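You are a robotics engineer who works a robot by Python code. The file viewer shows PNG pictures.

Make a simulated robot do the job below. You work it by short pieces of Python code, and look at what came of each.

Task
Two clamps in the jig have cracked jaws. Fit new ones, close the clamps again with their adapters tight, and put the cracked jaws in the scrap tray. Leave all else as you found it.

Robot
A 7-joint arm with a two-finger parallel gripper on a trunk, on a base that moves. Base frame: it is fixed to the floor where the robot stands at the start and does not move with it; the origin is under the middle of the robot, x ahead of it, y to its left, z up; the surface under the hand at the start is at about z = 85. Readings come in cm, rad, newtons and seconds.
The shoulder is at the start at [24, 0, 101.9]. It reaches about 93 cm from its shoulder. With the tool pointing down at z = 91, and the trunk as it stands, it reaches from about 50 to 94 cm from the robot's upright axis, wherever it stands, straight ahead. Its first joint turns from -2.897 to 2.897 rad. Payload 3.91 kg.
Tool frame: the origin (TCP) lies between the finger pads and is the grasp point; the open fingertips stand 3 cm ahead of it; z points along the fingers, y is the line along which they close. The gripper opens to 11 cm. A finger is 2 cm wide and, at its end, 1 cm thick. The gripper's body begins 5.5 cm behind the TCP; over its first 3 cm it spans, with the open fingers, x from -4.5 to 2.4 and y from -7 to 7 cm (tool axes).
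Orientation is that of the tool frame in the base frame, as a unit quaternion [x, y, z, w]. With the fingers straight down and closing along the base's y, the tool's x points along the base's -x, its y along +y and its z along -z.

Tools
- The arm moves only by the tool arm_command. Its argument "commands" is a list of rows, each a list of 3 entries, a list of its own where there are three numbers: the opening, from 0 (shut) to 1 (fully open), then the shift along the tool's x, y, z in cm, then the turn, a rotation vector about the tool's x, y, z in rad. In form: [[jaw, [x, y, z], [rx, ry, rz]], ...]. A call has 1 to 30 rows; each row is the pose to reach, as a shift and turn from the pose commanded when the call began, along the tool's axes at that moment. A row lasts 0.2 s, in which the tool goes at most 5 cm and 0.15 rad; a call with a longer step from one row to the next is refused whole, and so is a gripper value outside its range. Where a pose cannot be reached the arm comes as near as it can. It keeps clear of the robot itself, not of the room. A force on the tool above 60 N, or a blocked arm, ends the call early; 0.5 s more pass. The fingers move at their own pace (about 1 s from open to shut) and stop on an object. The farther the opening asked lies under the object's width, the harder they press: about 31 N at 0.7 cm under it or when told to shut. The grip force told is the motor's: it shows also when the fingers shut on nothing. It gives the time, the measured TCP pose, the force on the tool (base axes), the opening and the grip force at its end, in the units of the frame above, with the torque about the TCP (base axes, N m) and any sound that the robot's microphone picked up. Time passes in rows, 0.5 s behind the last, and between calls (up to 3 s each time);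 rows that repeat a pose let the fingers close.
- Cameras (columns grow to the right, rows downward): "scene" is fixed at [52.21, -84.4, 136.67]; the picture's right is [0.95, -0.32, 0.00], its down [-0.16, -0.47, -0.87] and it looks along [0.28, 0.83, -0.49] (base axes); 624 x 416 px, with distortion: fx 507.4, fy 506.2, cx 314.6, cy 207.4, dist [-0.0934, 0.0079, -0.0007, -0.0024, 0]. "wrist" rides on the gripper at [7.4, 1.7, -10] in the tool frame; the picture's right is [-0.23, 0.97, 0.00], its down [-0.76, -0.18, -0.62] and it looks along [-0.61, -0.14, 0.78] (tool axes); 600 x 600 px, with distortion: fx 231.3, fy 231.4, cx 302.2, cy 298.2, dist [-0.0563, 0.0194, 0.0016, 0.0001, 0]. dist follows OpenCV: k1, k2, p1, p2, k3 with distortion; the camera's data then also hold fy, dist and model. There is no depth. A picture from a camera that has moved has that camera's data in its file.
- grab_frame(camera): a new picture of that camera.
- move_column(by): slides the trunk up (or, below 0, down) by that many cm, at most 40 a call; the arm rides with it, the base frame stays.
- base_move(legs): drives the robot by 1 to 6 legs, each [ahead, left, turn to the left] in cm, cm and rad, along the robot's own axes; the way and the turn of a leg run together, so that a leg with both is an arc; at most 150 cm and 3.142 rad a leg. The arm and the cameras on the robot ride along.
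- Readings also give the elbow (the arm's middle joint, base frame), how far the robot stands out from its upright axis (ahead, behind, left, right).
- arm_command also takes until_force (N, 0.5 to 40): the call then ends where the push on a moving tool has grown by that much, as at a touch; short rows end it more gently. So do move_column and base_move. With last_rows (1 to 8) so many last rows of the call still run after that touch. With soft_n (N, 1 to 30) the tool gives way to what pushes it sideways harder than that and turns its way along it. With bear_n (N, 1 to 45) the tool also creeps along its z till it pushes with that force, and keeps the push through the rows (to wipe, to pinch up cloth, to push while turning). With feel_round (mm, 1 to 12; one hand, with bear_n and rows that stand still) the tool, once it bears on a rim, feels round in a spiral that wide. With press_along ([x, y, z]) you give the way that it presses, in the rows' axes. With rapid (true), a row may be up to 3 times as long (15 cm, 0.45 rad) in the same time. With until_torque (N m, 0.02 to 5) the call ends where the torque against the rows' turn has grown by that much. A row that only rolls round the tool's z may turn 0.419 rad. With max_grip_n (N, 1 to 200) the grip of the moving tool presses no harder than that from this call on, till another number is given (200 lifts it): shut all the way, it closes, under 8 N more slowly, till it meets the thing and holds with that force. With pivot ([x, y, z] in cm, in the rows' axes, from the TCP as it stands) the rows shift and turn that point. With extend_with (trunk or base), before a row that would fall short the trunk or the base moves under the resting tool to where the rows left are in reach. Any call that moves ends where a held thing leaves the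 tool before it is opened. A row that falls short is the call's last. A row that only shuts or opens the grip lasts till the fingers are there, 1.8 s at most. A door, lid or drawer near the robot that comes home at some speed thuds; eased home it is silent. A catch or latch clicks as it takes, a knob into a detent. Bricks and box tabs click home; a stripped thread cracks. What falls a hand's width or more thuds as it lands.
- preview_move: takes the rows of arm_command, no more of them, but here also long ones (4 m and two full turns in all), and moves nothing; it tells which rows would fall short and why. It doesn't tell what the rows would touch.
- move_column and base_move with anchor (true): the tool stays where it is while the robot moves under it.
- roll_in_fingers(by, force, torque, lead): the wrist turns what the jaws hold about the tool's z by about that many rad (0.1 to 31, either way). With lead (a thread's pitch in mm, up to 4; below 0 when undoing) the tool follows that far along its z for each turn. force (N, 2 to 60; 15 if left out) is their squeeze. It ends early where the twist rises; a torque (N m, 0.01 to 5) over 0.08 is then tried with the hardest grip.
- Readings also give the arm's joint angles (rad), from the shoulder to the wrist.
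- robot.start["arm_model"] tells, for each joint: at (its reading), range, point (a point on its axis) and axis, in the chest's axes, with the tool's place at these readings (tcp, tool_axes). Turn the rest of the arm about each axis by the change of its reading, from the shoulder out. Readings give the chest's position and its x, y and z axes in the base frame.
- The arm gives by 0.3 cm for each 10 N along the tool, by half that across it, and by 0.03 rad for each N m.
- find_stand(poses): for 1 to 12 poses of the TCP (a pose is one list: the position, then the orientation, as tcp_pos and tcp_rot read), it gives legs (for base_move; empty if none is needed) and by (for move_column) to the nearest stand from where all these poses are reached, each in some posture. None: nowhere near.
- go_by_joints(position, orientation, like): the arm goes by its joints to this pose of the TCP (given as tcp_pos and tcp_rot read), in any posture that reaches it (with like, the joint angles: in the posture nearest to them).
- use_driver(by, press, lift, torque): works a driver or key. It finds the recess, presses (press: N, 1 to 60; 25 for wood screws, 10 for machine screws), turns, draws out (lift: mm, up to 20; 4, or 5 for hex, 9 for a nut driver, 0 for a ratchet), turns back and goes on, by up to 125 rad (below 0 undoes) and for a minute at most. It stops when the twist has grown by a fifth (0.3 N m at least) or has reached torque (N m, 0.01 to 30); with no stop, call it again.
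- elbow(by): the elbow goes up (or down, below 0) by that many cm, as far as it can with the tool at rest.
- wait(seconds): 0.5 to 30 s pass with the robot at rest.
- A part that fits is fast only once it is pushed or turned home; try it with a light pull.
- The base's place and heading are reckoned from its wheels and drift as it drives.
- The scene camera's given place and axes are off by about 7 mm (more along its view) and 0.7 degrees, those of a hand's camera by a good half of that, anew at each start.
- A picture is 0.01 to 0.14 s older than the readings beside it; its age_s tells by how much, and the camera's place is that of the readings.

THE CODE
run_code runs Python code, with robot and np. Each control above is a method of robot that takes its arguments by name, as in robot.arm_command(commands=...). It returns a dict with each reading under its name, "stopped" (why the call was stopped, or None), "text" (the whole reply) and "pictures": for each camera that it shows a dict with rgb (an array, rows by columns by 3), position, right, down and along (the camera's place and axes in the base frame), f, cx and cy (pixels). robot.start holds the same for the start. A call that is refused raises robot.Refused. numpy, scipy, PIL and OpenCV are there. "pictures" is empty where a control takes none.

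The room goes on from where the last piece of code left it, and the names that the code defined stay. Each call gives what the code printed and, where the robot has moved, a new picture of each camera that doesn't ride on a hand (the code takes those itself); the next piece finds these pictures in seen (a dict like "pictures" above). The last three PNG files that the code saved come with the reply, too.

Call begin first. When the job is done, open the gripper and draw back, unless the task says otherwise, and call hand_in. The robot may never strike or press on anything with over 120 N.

Request:
begin()

```text
The code runs in /workdir/runs/start0.
time: 0.0
tcp_pos: [51.82, 30.96, 107.99]
tcp_rot: [0.0, 1.0, 0.0, 0.0]
contact_force: [0.6, 0.1, -0.3]
torque: [0.01, 0.0, -0.02]
grip_width: 11.01
gripper_force: 0.0
joint angles: [-1.822, 1.881, 1.086, 1.831, -2.025, -1.929, -0.169]
elbow: [18.68, 33.43, 114.41]
trunk travel left (down, up): [-53.4, 14.9]
robot x, y, heading: [0.06, 0.2, 0.001]
stands out: [56.3, 34.0, 40.4, 34.0]
chest position: [14.08, -0.01, 101.91]
chest axes: [[1.0, 0.0, 0.0], [0.0, 1.0, 0.0], [0.0, 0.0, 1.0]]
at 0 s; pictures: scene
```

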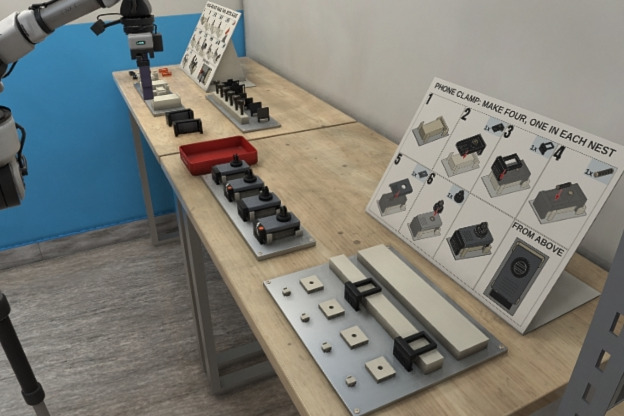

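```python
from PIL import Image
import cv2, json
print({k:v for k,v in robot.start.items() if k not in('pictures','text')})
r=robot.grab_frame(camera='scene')
print(r.keys())
p=r['pictures']['scene']; print({k:v for k,v in p.items() if k!='rgb'})
Image.fromarray(p['rgb']).resize((1872,1248),Image.LANCZOS).save('s.png')
r=robot.grab_frame(camera='wrist')
p=r['pictures']['wrist']; print({k:v for k,v in p.items() if k!='rgb'})
Image.fromarray(p['rgb']).resize((1200,1200),Image.LANCZOS).save('w.png')
```

```text
{'stopped': None, 'time': 0.0, 'tcp_pos': [51.82, 30.96, 107.99], 'tcp_rot': [0.0, 1.0, 0.0, 0.0], 'contact_force': [0.6, 0.1, -0.3], 'torque': [0.01, 0.0, -0.02], 'grip_width': 11.01, 'gripper_force': 0.0, 'joint angles': [-1.822, 1.881, 1.086, 1.831, -2.025, -1.929, -0.169], 'elbow': [18.68, 33.43, 114.41], 'trunk travel left (down, up)': [-53.4, 14.9], 'robot x, y, heading': [0.06, 0.2, 0.001], 'stands out': [56.3, 34.0, 40.4, 34.0], 'chest position': [14.08, -0.01, 101.91], 'chest axes': [[1.0, 0.0, 0.0], [0.0, 1.0, 0.0], [0.0, 0.0, 1.0]], 'arm_model': {'at': [-1.82247, 1.88216, 1.0849, 1.83155, -2.02423, -1.92894, -0.17], 'range': [[-2.86234, 2.86234], [-1.15192, 2.16421], [-2.56563, 2.56563], [0.03491, 2.56563], [-2.86234, 2.86234], [-2.00713, 2.00713], [-3.00197, 3.00197]], 'point': [[10.0, 0.0, 10.0], [10.0, 0.0, 0.0], [7.44, 9.96, 3.31], [4.61, 33.48, 12.6], [15.25, 34.87, 18.08], [37.85, 30.98, 26.66], [37.85, 30.98, 19.66]], 'axis': [[0.0, 0.0, -1.0], [0.9685, 0.249, 0.0], [-0.237, 0.9219, 0.3064], [0.3848, 0.3787, -0.8418], [0.923, -0.1587, 0.3505], [-0.1694, -0.9856, -0.0003], [0.0001, 0.0003, -1.0]], 'slides': [False, False, False, False, False, False, False], 'tcp': [37.85, 30.99, 6.16], 'tool_axes': [[-1.0, 0.0002, -0.0001], [0.0002, 1.0, 0.0003], [0.0001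, 0.0003, -1.0]]}}
dict_keys(['stopped', 'text', 'taken', 'pictures'])
{'position': array([ 52.21, -84.4 , 136.67]), 'right': array([ 0.9485, -0.3167,  0.    ]), 'down': array([-0.1557, -0.4664, -0.8708]), 'along': array([ 0.2758,  0.8259, -0.4917]), 'f': 507.4, 'cx': 314.6, 'cy': 207.4, 'fy': 506.2, 'dist': array([-0.0934,  0.0079, -0.0007, -0.0024,  0.    ]), 'model': 'radial', 'age_s': 0.016}
{'position': array([ 44.46,  32.69, 118.2 ]), 'right': array([2.280e-01, 9.737e-01, 3.000e-04]), 'down': array([ 0.7611, -0.1785,  0.6236]), 'along': array([ 0.6072, -0.142 , -0.7818]), 'f': 231.3, 'cx': 302.2, 'cy': 298.2, 'fy': 231.4, 'dist': array([-0.0563,  0.0194,  0.0016,  0.0001,  0.    ]), 'model': 'radial', 'age_s': 0.032}
at 0 s; pictures: s.png, w.png
```

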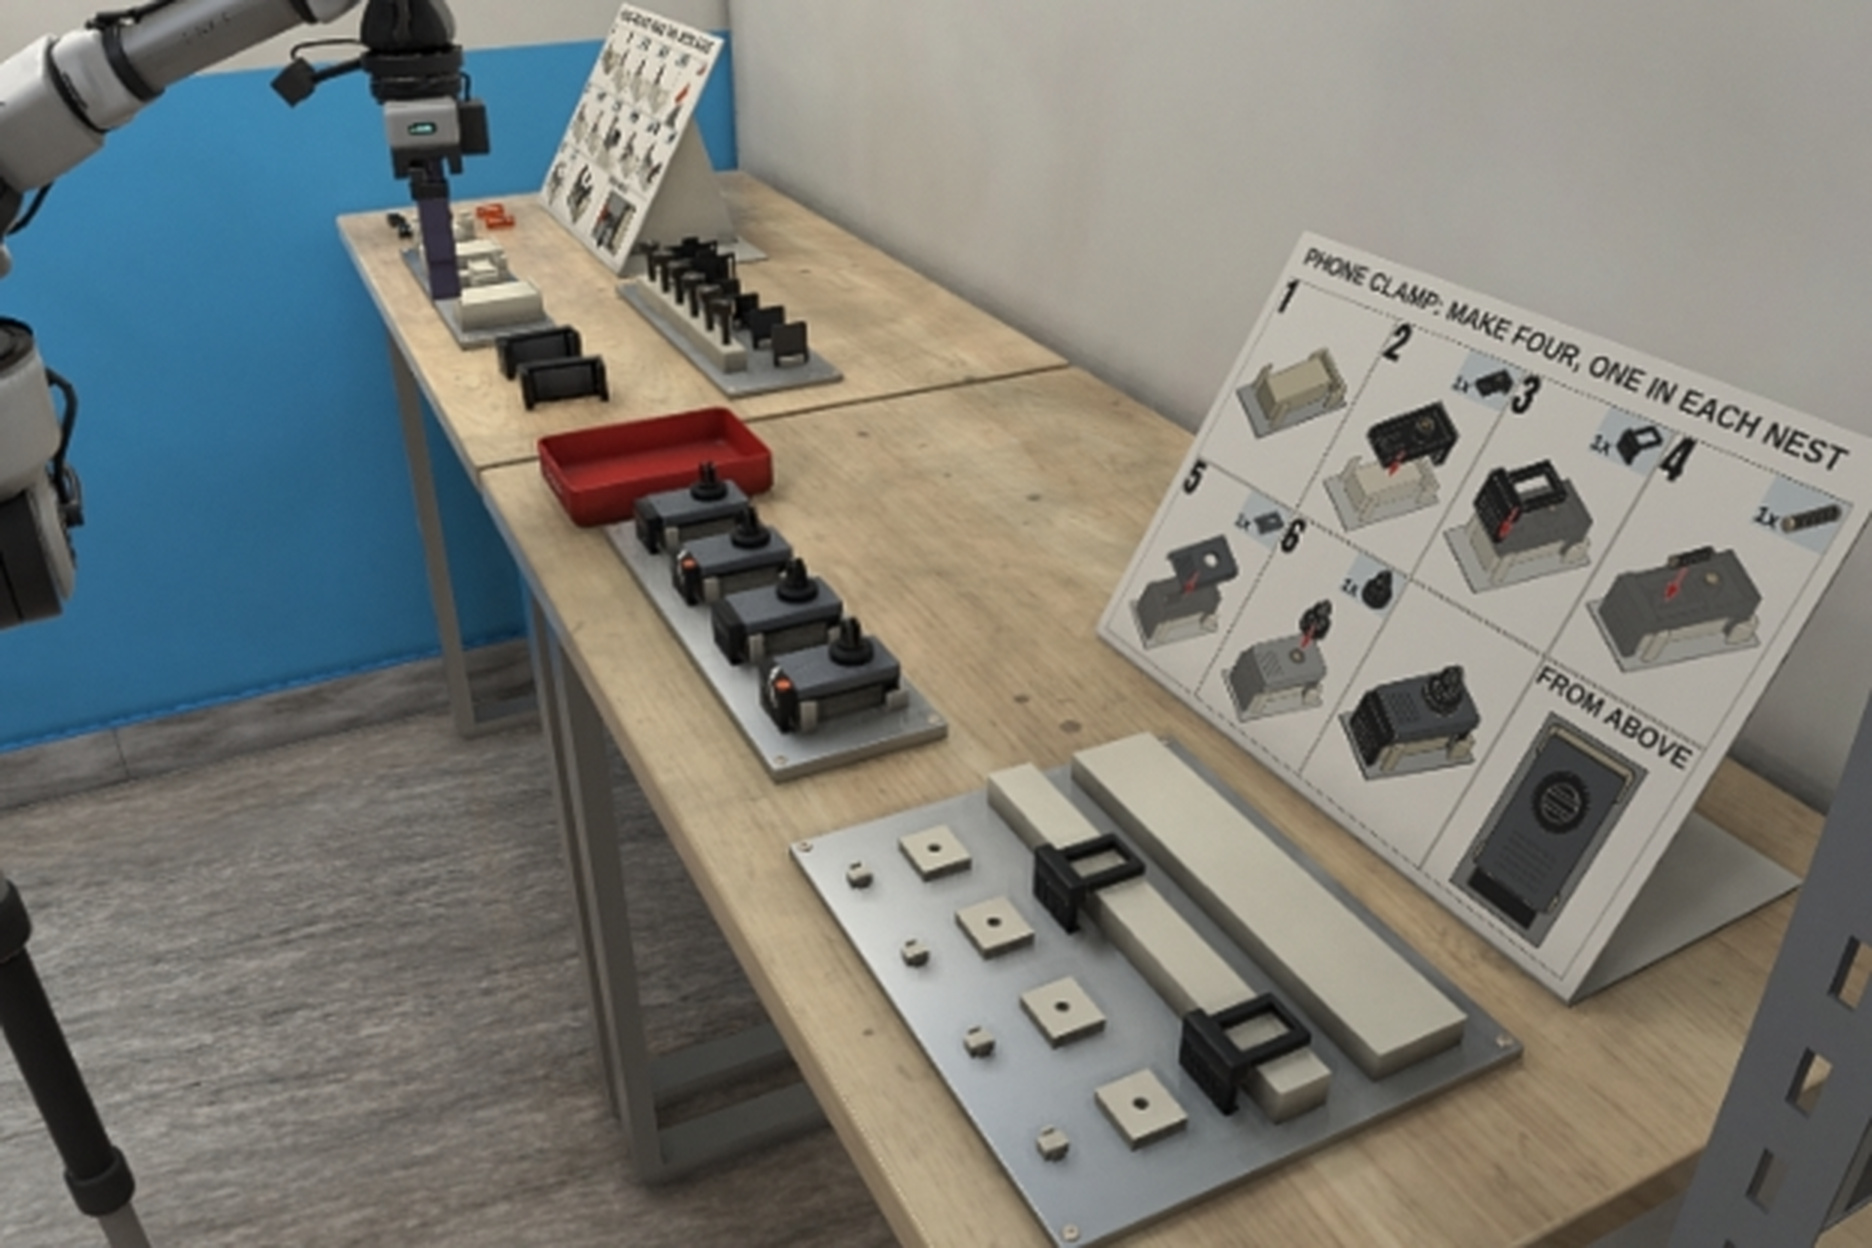

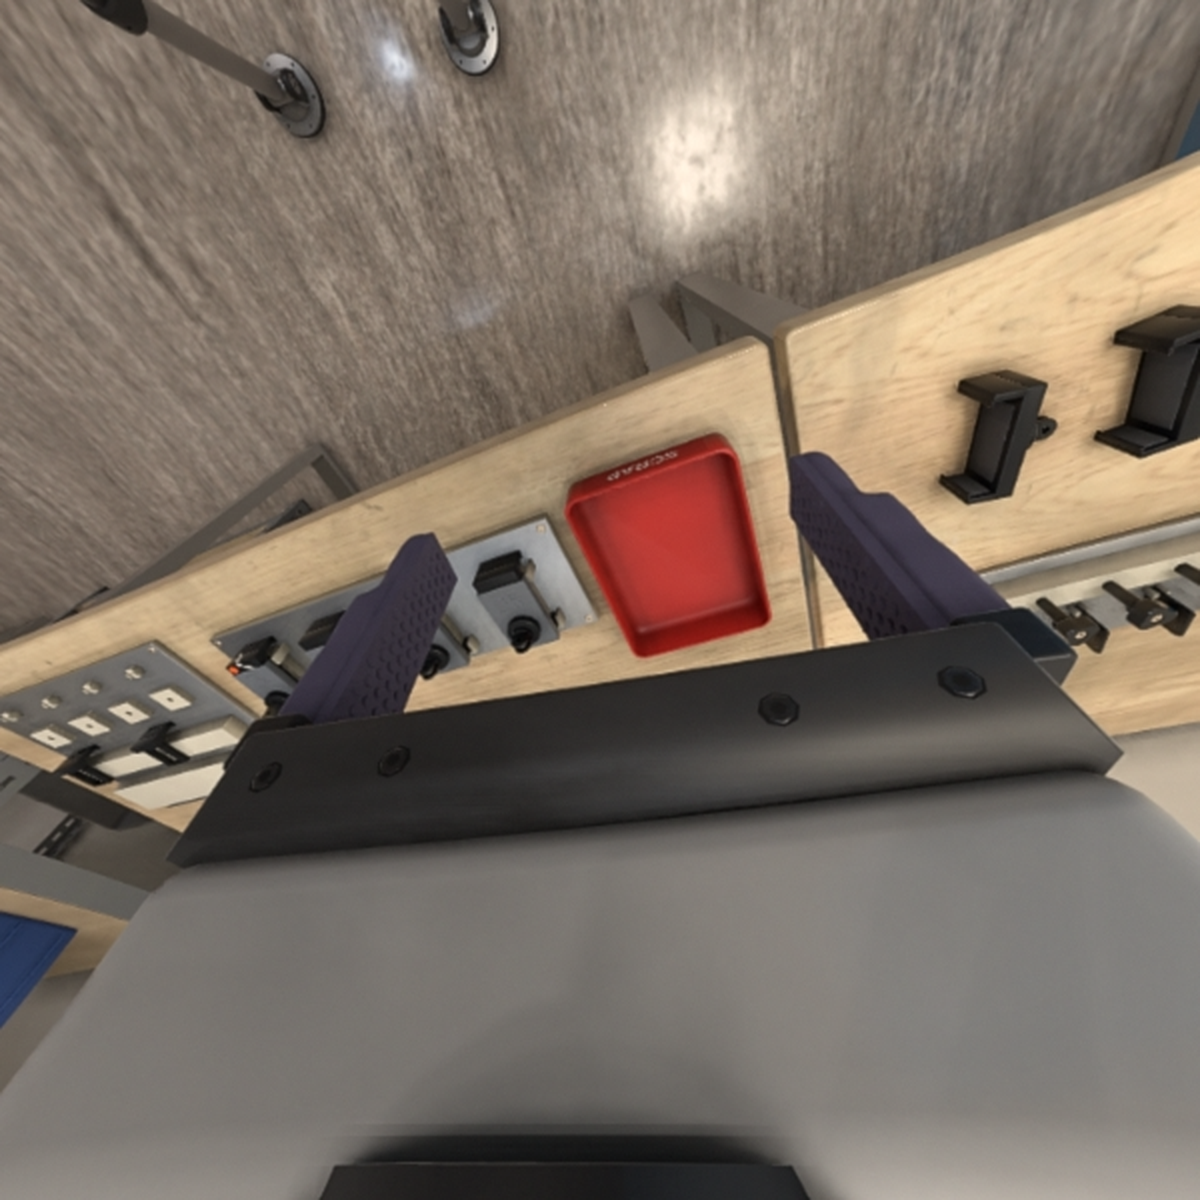

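```python
from scipy.spatial.transform import Rotation as Rot
def Kof(p): return np.array([[p['f'],0,p['cx']],[0,p['fy'],p['cy']],[0,0,1.]])
def Rof(p): return np.array([p['right'],p['down'],p['along']],float)
def ray(p,u,v):
    n=cv2.undistortPointsIter(np.array([[[u,v]]],float),Kof(p),np.array(p['dist'],float),None,None,(3,50,1e-9))[0,0]
    d=Rof(p).T@np.array([n[0],n[1],1]); return np.array(p['position'],float),d/np.linalg.norm(d)
def onz(p,u,v,z):
    o,d=ray(p,u,v); return o+d*(z-o[2])/d[2]
def proj(p,X):
    X=np.atleast_2d(np.array(X,float)); Xc=(X-p['position'])@Rof(p).T
    return cv2.projectPoints(Xc,np.zeros(3),np.zeros(3),Kof(p),np.array(p['dist'],float))[0][:,0]
def tri(obs):
    A=np.zeros((3,3));b=np.zeros(3)
    for p,u,v in obs:
        o,d=ray(p,u,v);M=np.eye(3)-np.outer(d,d);A+=M;b+=M@o
    X=np.linalg.solve(A,b)
    return X,[np.round(proj(p,X)[0]-[u,v],1) for p,u,v in obs]
def grab(c='wrist'):
    return robot.grab_frame(camera=c)['pictures'][c]
def crop(p,box,s,name):
    im=Image.fromarray(p['rgb'] if isinstance(p,dict) else p).crop(box); im=im.resize((int(im.width*s),int(im.height*s)),Image.BICUBIC); im.save(name); return im
S0=grab('scene')
acc=np.mean([grab('scene')['rgb'].astype(float) for i in range(4)],0).astype(np.uint8)
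crop(acc,(360,70,624,340),5,'a.png')
crop(acc,(170,130,330,270),8,'b.png')
crop(acc,(255,235,515,416),6,'c.png')
for n,(u,v,z) in dict(j1=(259,260,85),j2=(315,245,85),tr=(195,175,85),b1=(263,284,85),b2=(507,352,85),b3=(388,246,85),sh1=(366,212,85),sh2=(523,333,85),ad1=(283,207,93),ad4=(236,155,93)).items(): print(n,onz(S0,u,v,z).round(1))
```

```text
j1 [ 66.  -12.3  85. ]
j2 [ 76.8 -10.9  85. ]
tr [59.5 26.  85. ]
b1 [ 65.1 -19.2  85. ]
b2 [ 93.7 -45.2  85. ]
b3 [ 89.4 -15.5  85. ]
sh1 [90.5 -2.8 85. ]
sh2 [ 98.3 -42.9  85. ]
ad1 [71.5 -9.2 93. ]
ad4 [68.  16.1 93. ]
at 0 s; pictures: a.png, b.png, c.png
```

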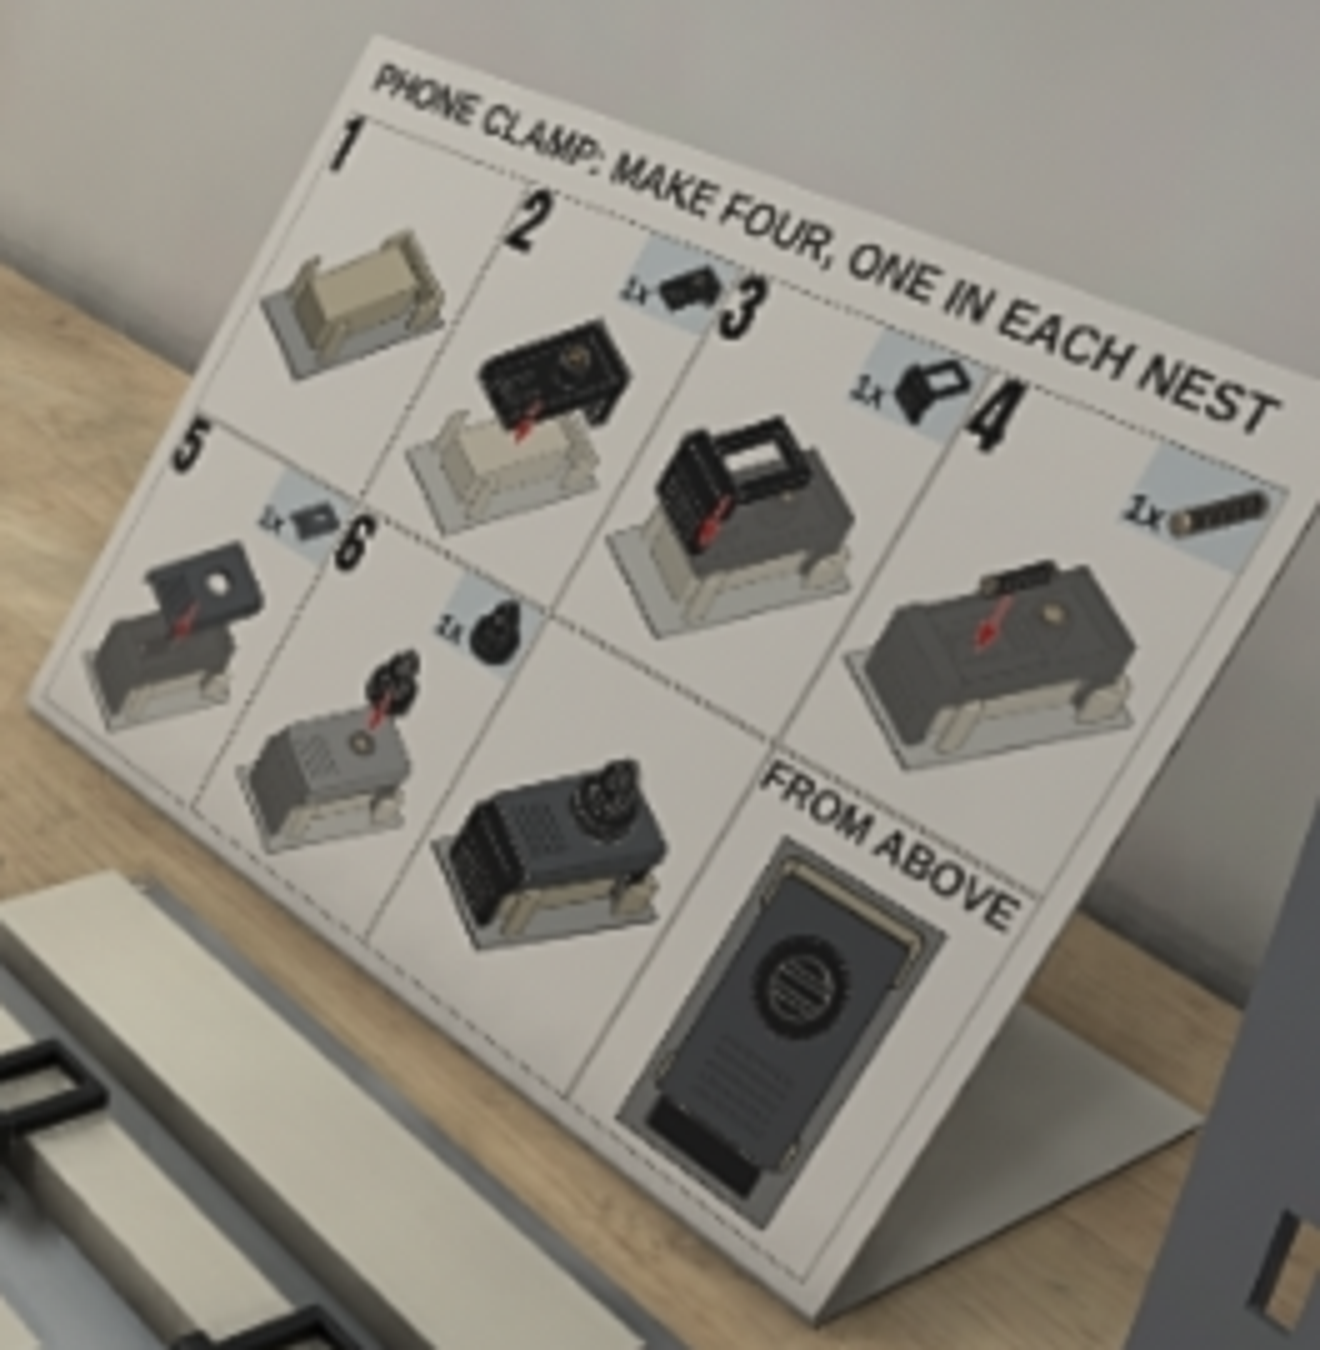

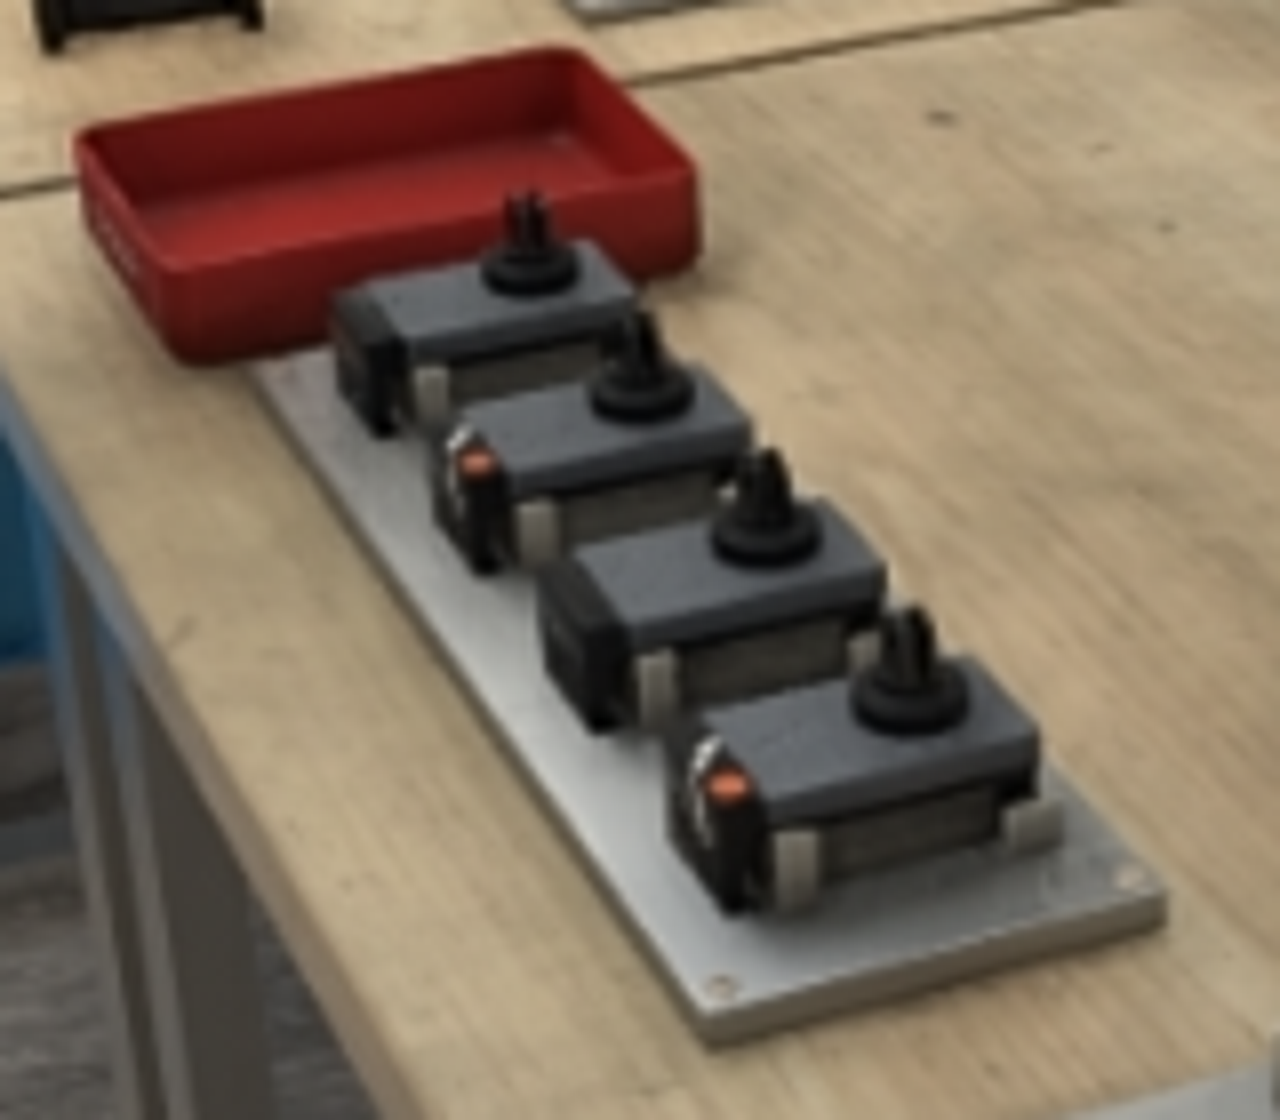

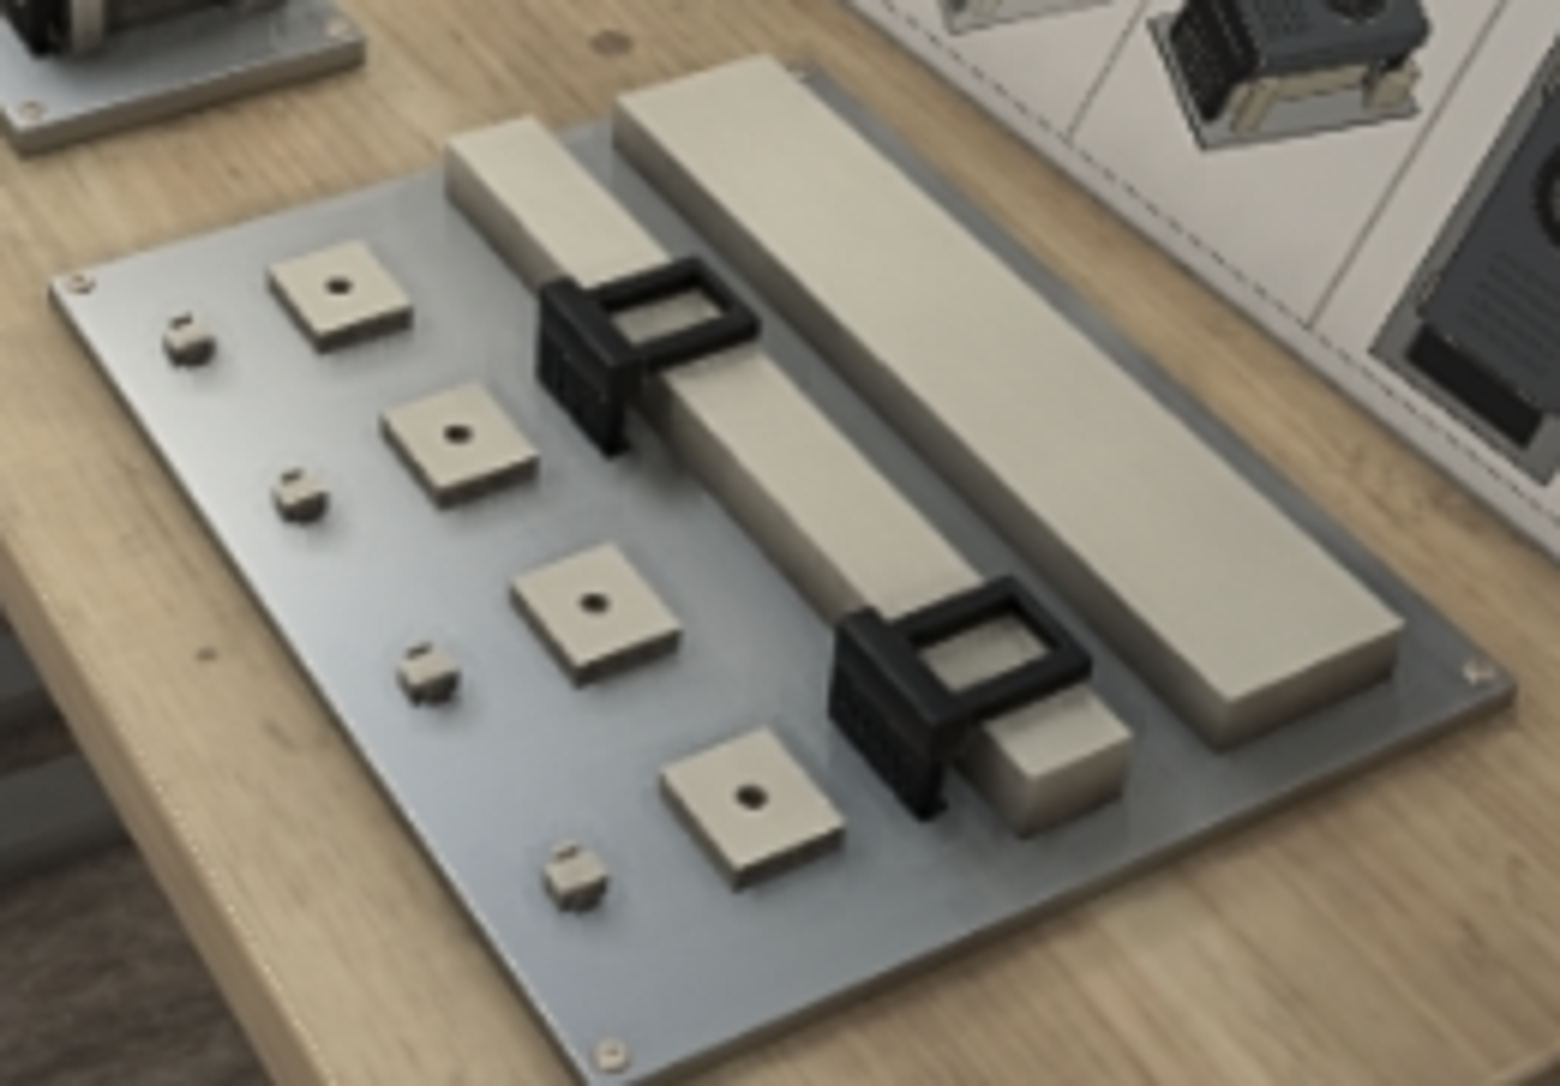

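```python
W0=grab()
for uv in [(145,48),(235,18)]: print('tripod foot',onz(W0,*uv,0).round(1))
for uv in [(378,171),(150,262),(10,318)]: print('table edge',onz(W0,*uv,85).round(1))
for n,(u,v,z) in dict(jawA=(366,287,88),jawB=(418,343,88),cov1=(395,260,87),cov4=(460,335,87),sp1=(286,291,86.5),sp4=(350,380,86.5),ad1=(311,283,86.5),ad4=(380,367,86.5)).items(): print(n,onz(S0,u,v,z).round(1))
q=[0,1,0,0]
print(robot.find_stand(poses=[[80,-40,90]+q,[88,-30,90]+q,[66,28,92]+q,[66,-40,89]+q,[70,-9,92]+q,[80,-40,105]+q]))
print(robot.grab_frame(camera='wrist')['text'])
```

```text
tripod foot [ 11.4 -17.4   0. ]
tripod foot [12.3 16.8  0. ]
table edge [51.9 41.  85. ]
table edge [56.9  3.7 85. ]
table edge [ 61.5 -32.8  85. ]
jawA [ 79.1 -28.7  88. ]
jawB [ 80.9 -42.   88. ]
cov1 [ 87.2 -22.4  87. ]
cov4 [ 87.8 -41.7  87. ]
sp1 [ 67.7 -23.9  86.5]
sp4 [ 70.5 -43.7  86.5]
ad1 [ 72.  -23.2  86.5]
ad4 [ 75.  -43.   86.5]
{'stopped': None, 'text': 'legs: [[15.0, -7.5, 0.0]]\nby: 0.0', 'legs': [[15.0, -7.5, 0.0]], 'by': 0.0, 'pictures': {}}
taken
at 0 s; pictures: scene
```

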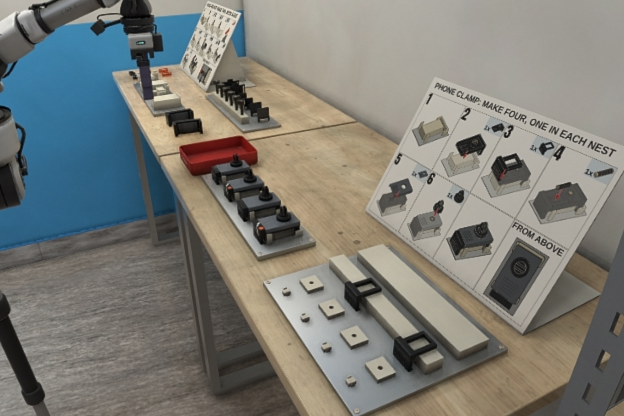

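```python
r=robot.base_move(legs=[[9,-15,0]])
print(r['text'])
ST=r
def upd(r):
    global ST
    if 'tcp_pos' in r: ST=r
    return r
def cur(): return np.array(ST['tcp_pos'],float),Rot.from_quat(ST['tcp_rot'])
def RD(yaw=0,pitch=0,roll=0):
    # tool down; yaw (deg) about base z; pitch>0 tips the fingers forward
    return Rot.from_euler('z',yaw,degrees=True)*Rot.from_euler('y',-pitch,degrees=True)*Rot.from_euler('x',roll,degrees=True)*Rot.from_quat([0,1,0,0])
JAW=1.0
def brief(r):
    p=np.array(r['tcp_pos']);R=Rot.from_quat(r['tcp_rot'])
    e=(R*Rot.from_quat([0,1,0,0]).inv()).as_euler('ZYX',degrees=True)
    print('t',r['time'],'p',p,'ypr',e.round(1),'F',r['contact_force'],'T',r['torque'],'w',r['grip_width'],'gf',r['gripper_force'],'stop',r['stopped'], {k:v for k,v in r.items() if 'sound' in k or 'heard' in k})
def rows_to(pos,R,jaw,step=3.0,astep=0.12,hold=1,base=None):
    p0,R0=base if base is not None else cur()
    d=R0.inv().apply(np.array(pos,float)-p0); rv=(R0.inv()*R).as_rotvec()
    n=max(1,int(np.ceil(max(np.linalg.norm(d)/step,np.linalg.norm(rv)/astep))))
    rows=[[float(jaw),(d*i/n).tolist(),(rv*i/n).tolist()] for i in range(1,n+1)]
    return rows+[rows[-1]]*hold
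print(robot.preview_move(commands=rows_to([70,-5,108],RD(7.4),1))['text'])
```

```text
time: 1.9
tcp_pos: [60.72, 16.3, 108.08]
tcp_rot: [0.001, 1.0, 0.0, 0.0]
contact_force: [0.3, 0.1, 0.1]
torque: [-0.04, 0.0, 0.0]
grip_width: 11.01
gripper_force: 0.1
joint angles: [-1.822, 1.883, 1.086, 1.831, -2.025, -1.929, -0.169]
elbow: [27.56, 18.98, 114.45]
trunk travel left (down, up): [-53.4, 14.9]
robot x, y, heading: [8.98, -14.36, -0.0]
stands out: [56.3, 34.0, 40.4, 34.0]
chest position: [22.73, -14.65, 101.91]
chest axes: [[1.0, -0.002, 0.0001], [0.002, 1.0, -0.0002], [-0.0001, 0.0002, 1.0]]
every row is in reach
at 2 s; pictures: scene
```

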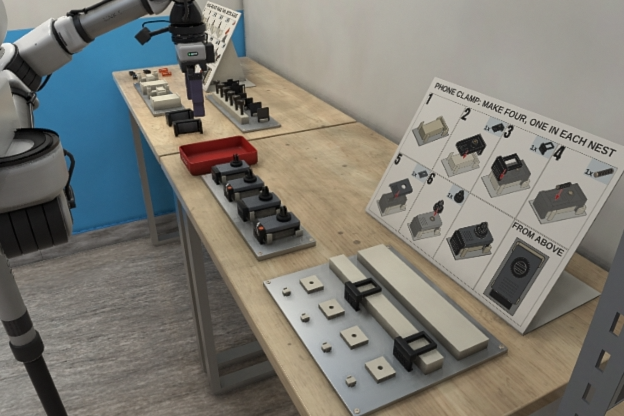

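```python
def go(pos,R=None,jaw=None,step=3.0,hold=1,quiet=False,**kw):
    global JAW
    if jaw is not None: JAW=jaw
    if R is None: R=cur()[1]
    rows=rows_to(pos,R,JAW,step,hold=hold)
    assert len(rows)<=30,len(rows)
    r=upd(robot.arm_command(commands=rows,**kw))
    if not quiet or r['stopped']: brief(r)
    return r
PIC={}
def shot(name,s=2,box=(0,0,600,450),n=1,save=True):
    p=grab()
    if n>1: p['rgb']=np.mean([p['rgb']]+[grab()['rgb'] for i in range(n-1)],0).round().astype(np.uint8)
    p['tcp']=cur(); PIC[name]=p
    if save: crop(p,box,s,name+'.png')
    return p
r=go([70,8,104],RD(7.4)); print(r['text'])
shot('j1')
go([72,-8,104],RD(7.4)); shot('j2')
```

```text
t 3.5 p [ 69.98   7.98 103.79] ypr [7.3 0.2 0. ] F [0.7, 0.5, -0.8] T [0.04, -0.02, -0.01] w 11.01 gf 0.2 stop None {}
time: 3.5
tcp_pos: [69.98, 7.98, 103.79]
tcp_rot: [-0.064, 0.998, 0.0, -0.002]
contact_force: [0.7, 0.5, -0.8]
torque: [0.04, -0.02, -0.01]
grip_width: 11.01
gripper_force: 0.2
joint angles: [-1.569, 1.951, 1.25, 1.843, -2.032, -1.758, -0.511]
elbow: [36.27, 18.15, 116.15]
joints allow a turn about the tool's z of: [3.491, 0.0]
trunk travel left (down, up): [-53.4, 14.9]
robot x, y, heading: [9.0, -14.4, -0.0]
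stands out: [65.9, 34.0, 40.3, 34.0]
chest position: [22.74, -14.75, 101.74]
chest axes: [[1.0, -0.002, 0.0], [0.002, 1.0, 0.0], [0.0, 0.0, 1.0]]
t 5.3 p [ 71.86  -8.22 104.09] ypr [ 7.2 -0.4  0.1] F [0.9, -0.1, 0.4] T [0.05, -0.02, 0.03] w 11.01 gf 0.1 stop None {}
at 5 s; pictures: scene, j1.png, j2.png
```

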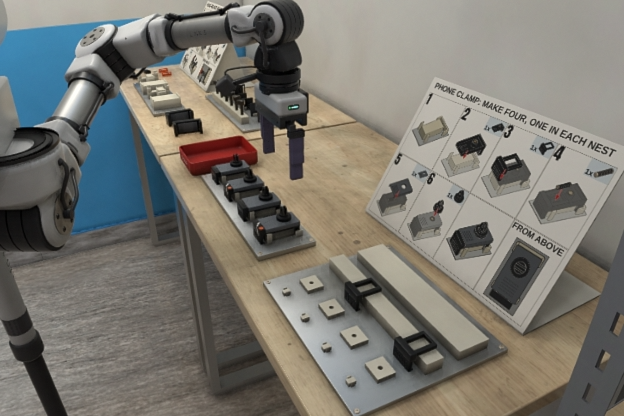

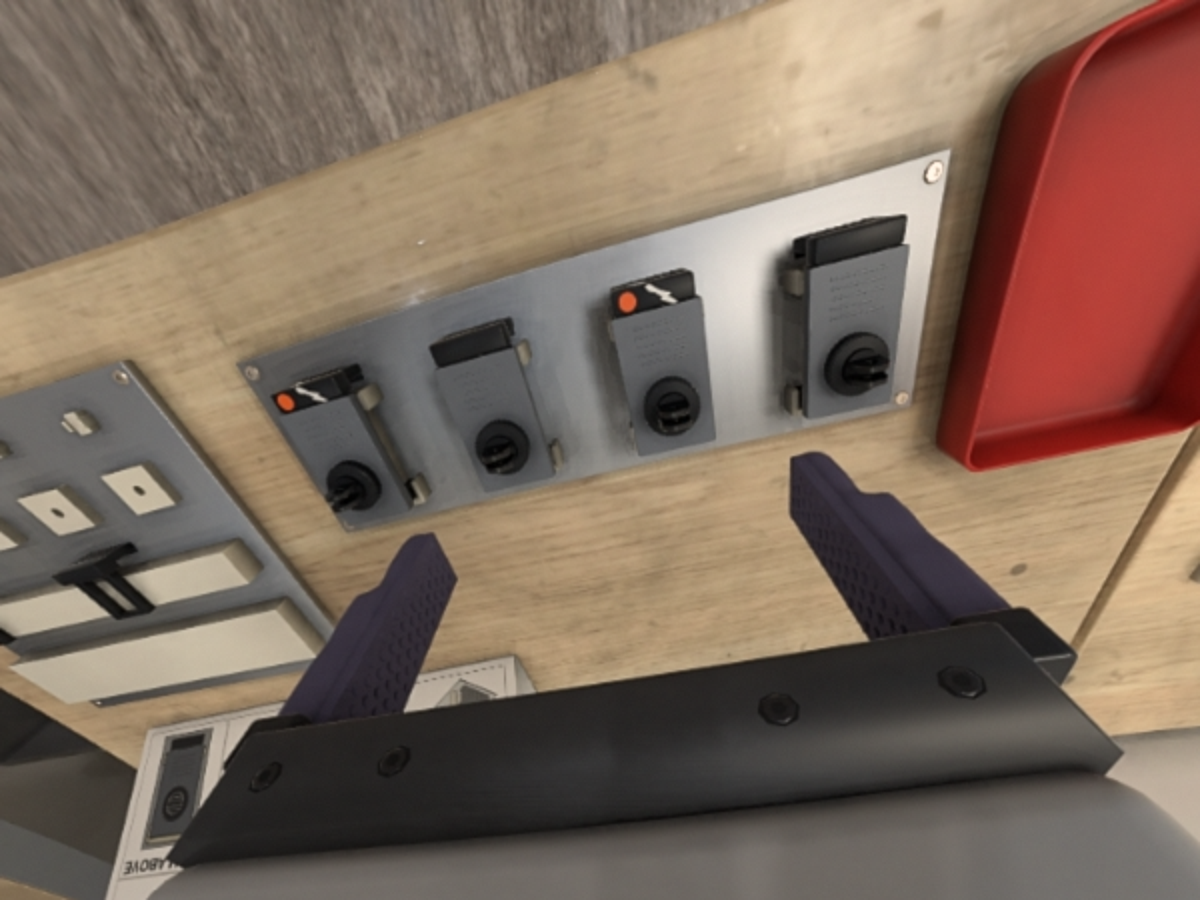

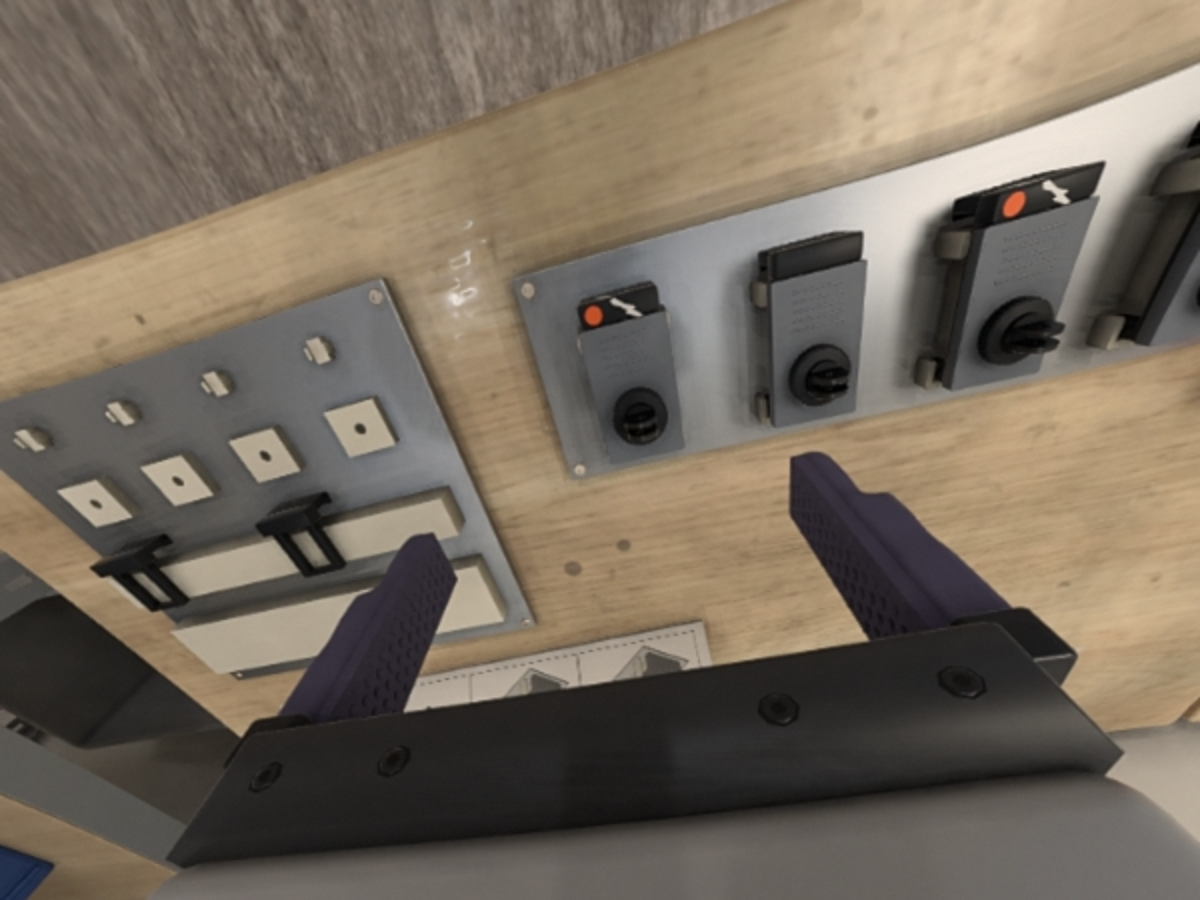

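```python
print(robot.preview_move(commands=rows_to([87,-22,107],RD(10,45),1))['text'])
r=go([87,-22,107],RD(10,45))
p=shot('sh',save=False,n=3)
Image.fromarray(p['rgb'][::-1,::-1]).crop((0,200,600,600)).resize((1800,1200),Image.BICUBIC).save('sh.png')
print(r['joint angles'])
```

```text
every row is in reach
t 7.2 p [ 87.48 -21.79 106.91] ypr [ 10.2 -44.7  -0.1] F [0.0, -0.1, 0.5] T [0.03, -0.01, -0.04] w 11.01 gf 0.1 stop None {}
[-0.829, 1.892, 1.244, 1.963, -1.23, -1.566, -1.339]
at 7 s; pictures: scene, sh.png
```

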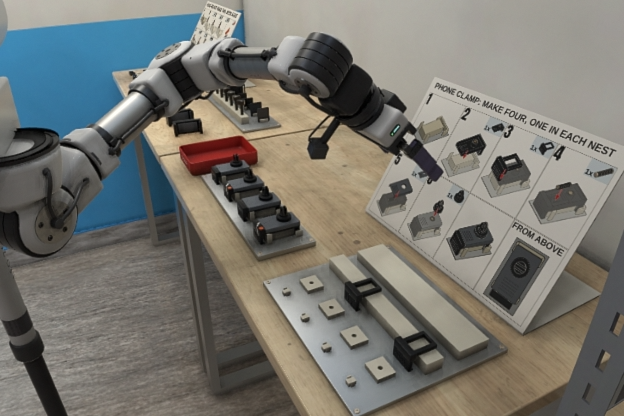

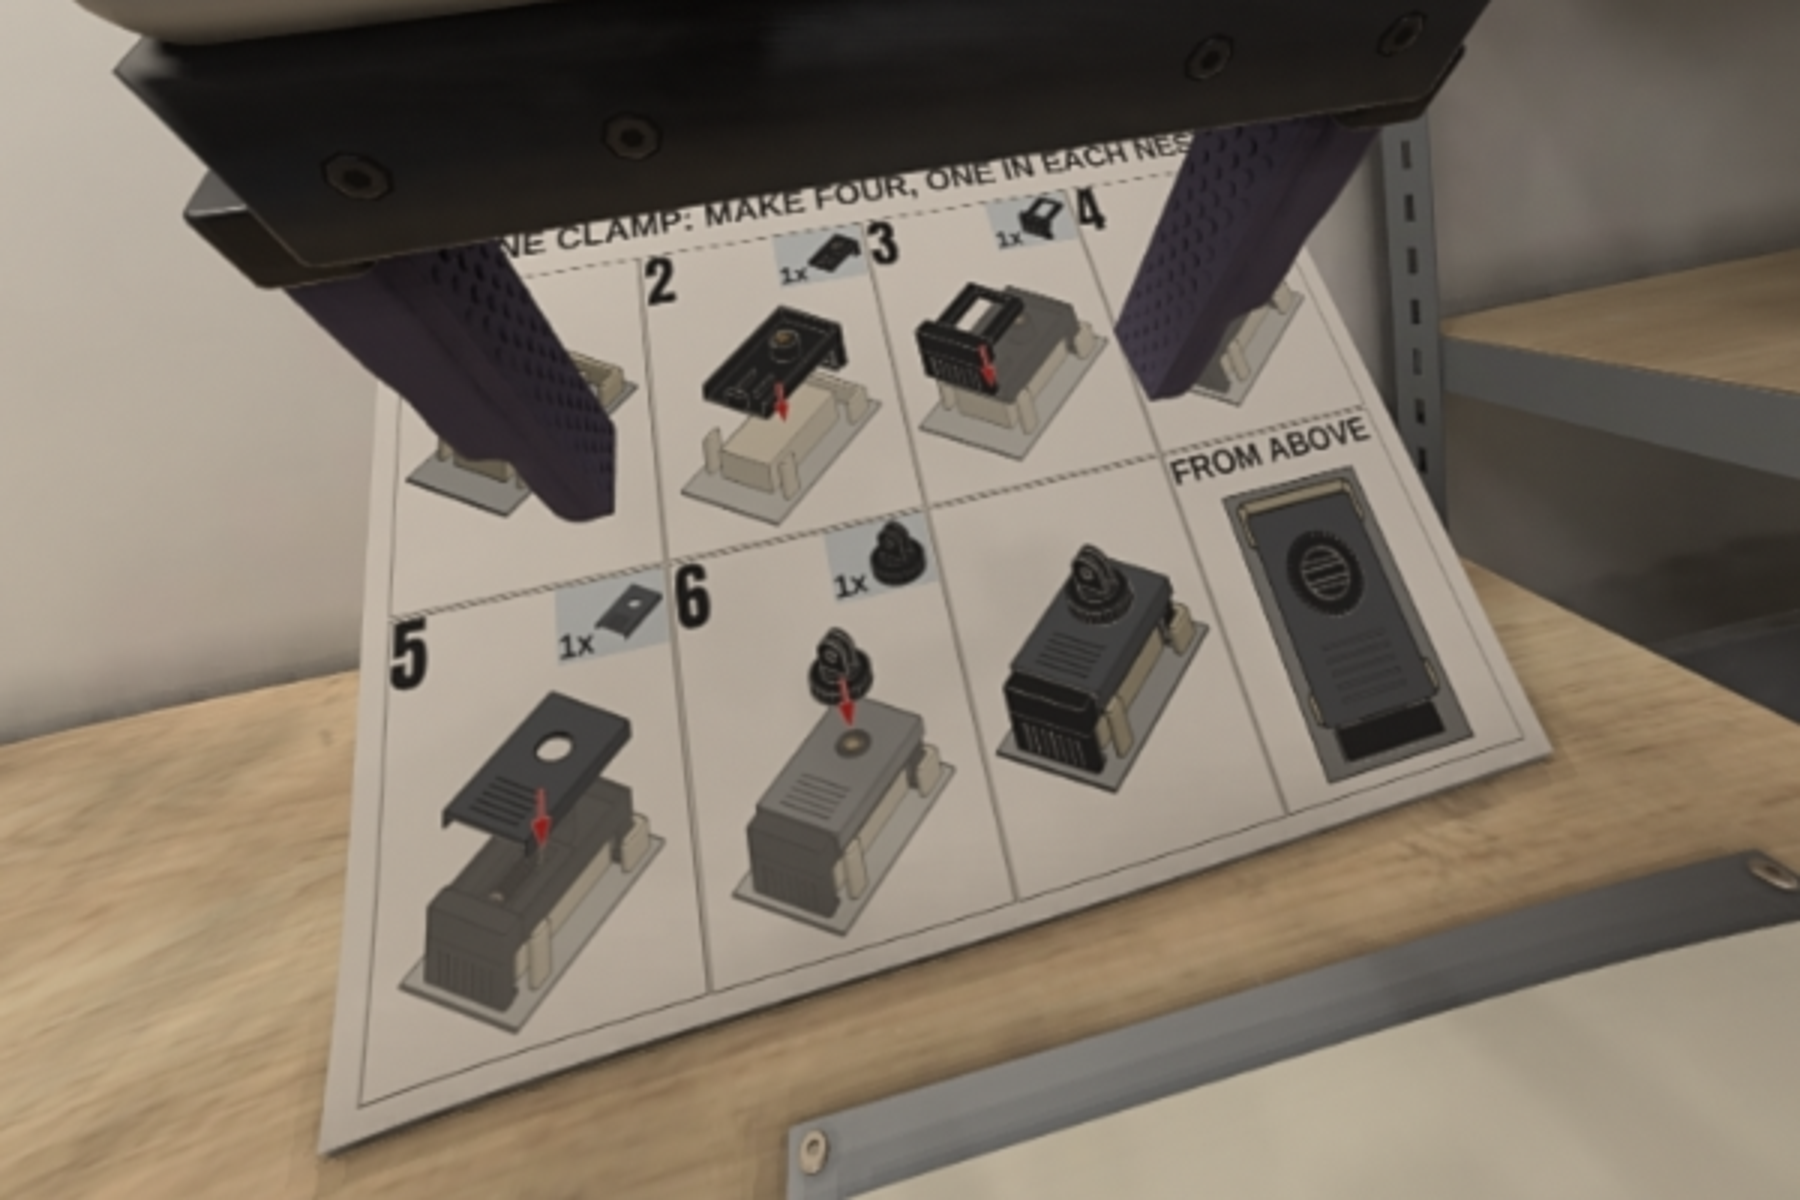

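```python
p=PIC['sh']
def fl(u,v): return (599.5-u/3, 599.5-(200+v/3))
def s3(u,v): return (u/3-.5,v/3-.5)
def s5(u,v): return (360+u/5-.5,70+v/5-.5)
P={}
for n,a,b in [('bl',fl(322,1150),s5(27,700)),('br',fl(1550,752),s5(818,1318)),('3',fl(867,224),s5(737,278)),('2',fl(640,260),s5(527,187)),('4',fl(1068,190),s5(995,372))]:
    X,e=tri([(p,*a),(S0,*b)]);P[n]=X;print(n,X.round(1),e)
A=np.array(list(P.values()));c=A.mean(0);nrm=np.linalg.svd(A-c)[2][2];nrm*=-np.sign(nrm[0]);print(c,nrm)
```

```text
bl [91.2 -0.9 84.5] [array([ 0.3, -0.6]), array([ 0.1, -0.1])]
br [ 97.9 -43.2  85.3] [array([0.6, 1. ]), array([-0.5,  0.5])]
3 [106.7 -20.6 108.5] [array([-0.8, -1.2]), array([-0.1, -1.2])]
2 [105.1 -10.6 108.6] [array([-1. , -1.2]), array([-0.3, -1.1])]
4 [108.9 -30.3 108.6] [array([-0.3, -0.5]), array([ 0. , -0.6])]
[101.94482314 -21.12076328  99.08427992] [-0.87468682 -0.13666129  0.4650233 ]
at 7 s; pictures: none, as the robot has not moved
```

```python
def rect(p,origin,ex,ey,w,h,ppc):
    # picture of a plane: origin = centre, ex right, ey up
    W,H=int(w*ppc),int(h*ppc)
    u,v=np.meshgrid((np.arange(W)-W/2)/ppc,(H/2-np.arange(H))/ppc)
    X=np.array(origin)+u[...,None]*np.array(ex)+v[...,None]*np.array(ey)
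    Xc=(X-p['position'])@Rof(p).T
    x=Xc[...,0]/Xc[...,2];y=Xc[...,1]/Xc[...,2];r2=x*x+y*y;k1,k2,p1,p2,k3=p['dist']
    g=1+k1*r2+k2*r2**2+k3*r2**3
    xd=x*g+2*p1*x*y+p2*(r2+2*x*x);yd=y*g+p1*(r2+2*y*y)+2*p2*x*y
    return cv2.remap(p['rgb'],(p['f']*xd+p['cx']).astype(np.float32),(p['fy']*yd+p['cy']).astype(np.float32),cv2.INTER_CUBIC)
def gam(a,g=0.6): return (255*(a/255.)**g).astype(np.uint8)
exs=np.cross([0,0,1],nrm);exs/=np.linalg.norm(exs);ups=np.cross(nrm,exs)
print(exs,ups)
for i,y in enumerate([-16,-26,-36]):
    C=P['3']+exs*(-20.6-y)/0.988-ups*6.5
    T=C+7*nrm+4.5*ups
    pv=robot.preview_move(commands=rows_to(T,RD(9,62),1))['text'];print(T.round(1),pv)
    if 'every row' not in pv: break
    go(T,RD(9,62),step=2)
    p=shot('sh%d'%i,save=False,n=3)
    Image.fromarray(gam(rect(p,C,exs,ups,12,13,90),0.7)).save('sh%d.png'%i)
```

```text
[ 0.15436748 -0.9880135   0.        ] [0.45944929 0.07178448 0.88529844]
[ 98.9 -17.1 110. ] every row is in reach
t 9.1 p [ 98.82 -17.11 110.07] ypr [  8.8 -61.9   0.1] F [-0.3, 0.1, 0.0] T [0.01, -0.01, -0.01] w 11.01 gf 0.1 stop None {}
[100.5 -27.1 110. ] every row is in reach
t 10.8 p [100.51 -27.09 109.8 ] ypr [  8.9 -62.1   0.1] F [0.8, 0.0, -0.2] T [0.0, 0.01, 0.0] w 11.01 gf 0.0 stop None {}
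[102.1 -37.1 110. ] every row is in reach
t 12.5 p [101.91 -37.24 110.12] ypr [  9.2 -62.1   0.1] F [-0.6, 0.8, -0.6] T [-0.01, 0.02, -0.01] w 11.01 gf 0.0 stop None {}
at 13 s; pictures: scene, sh0.png, sh1.png, sh2.png
```

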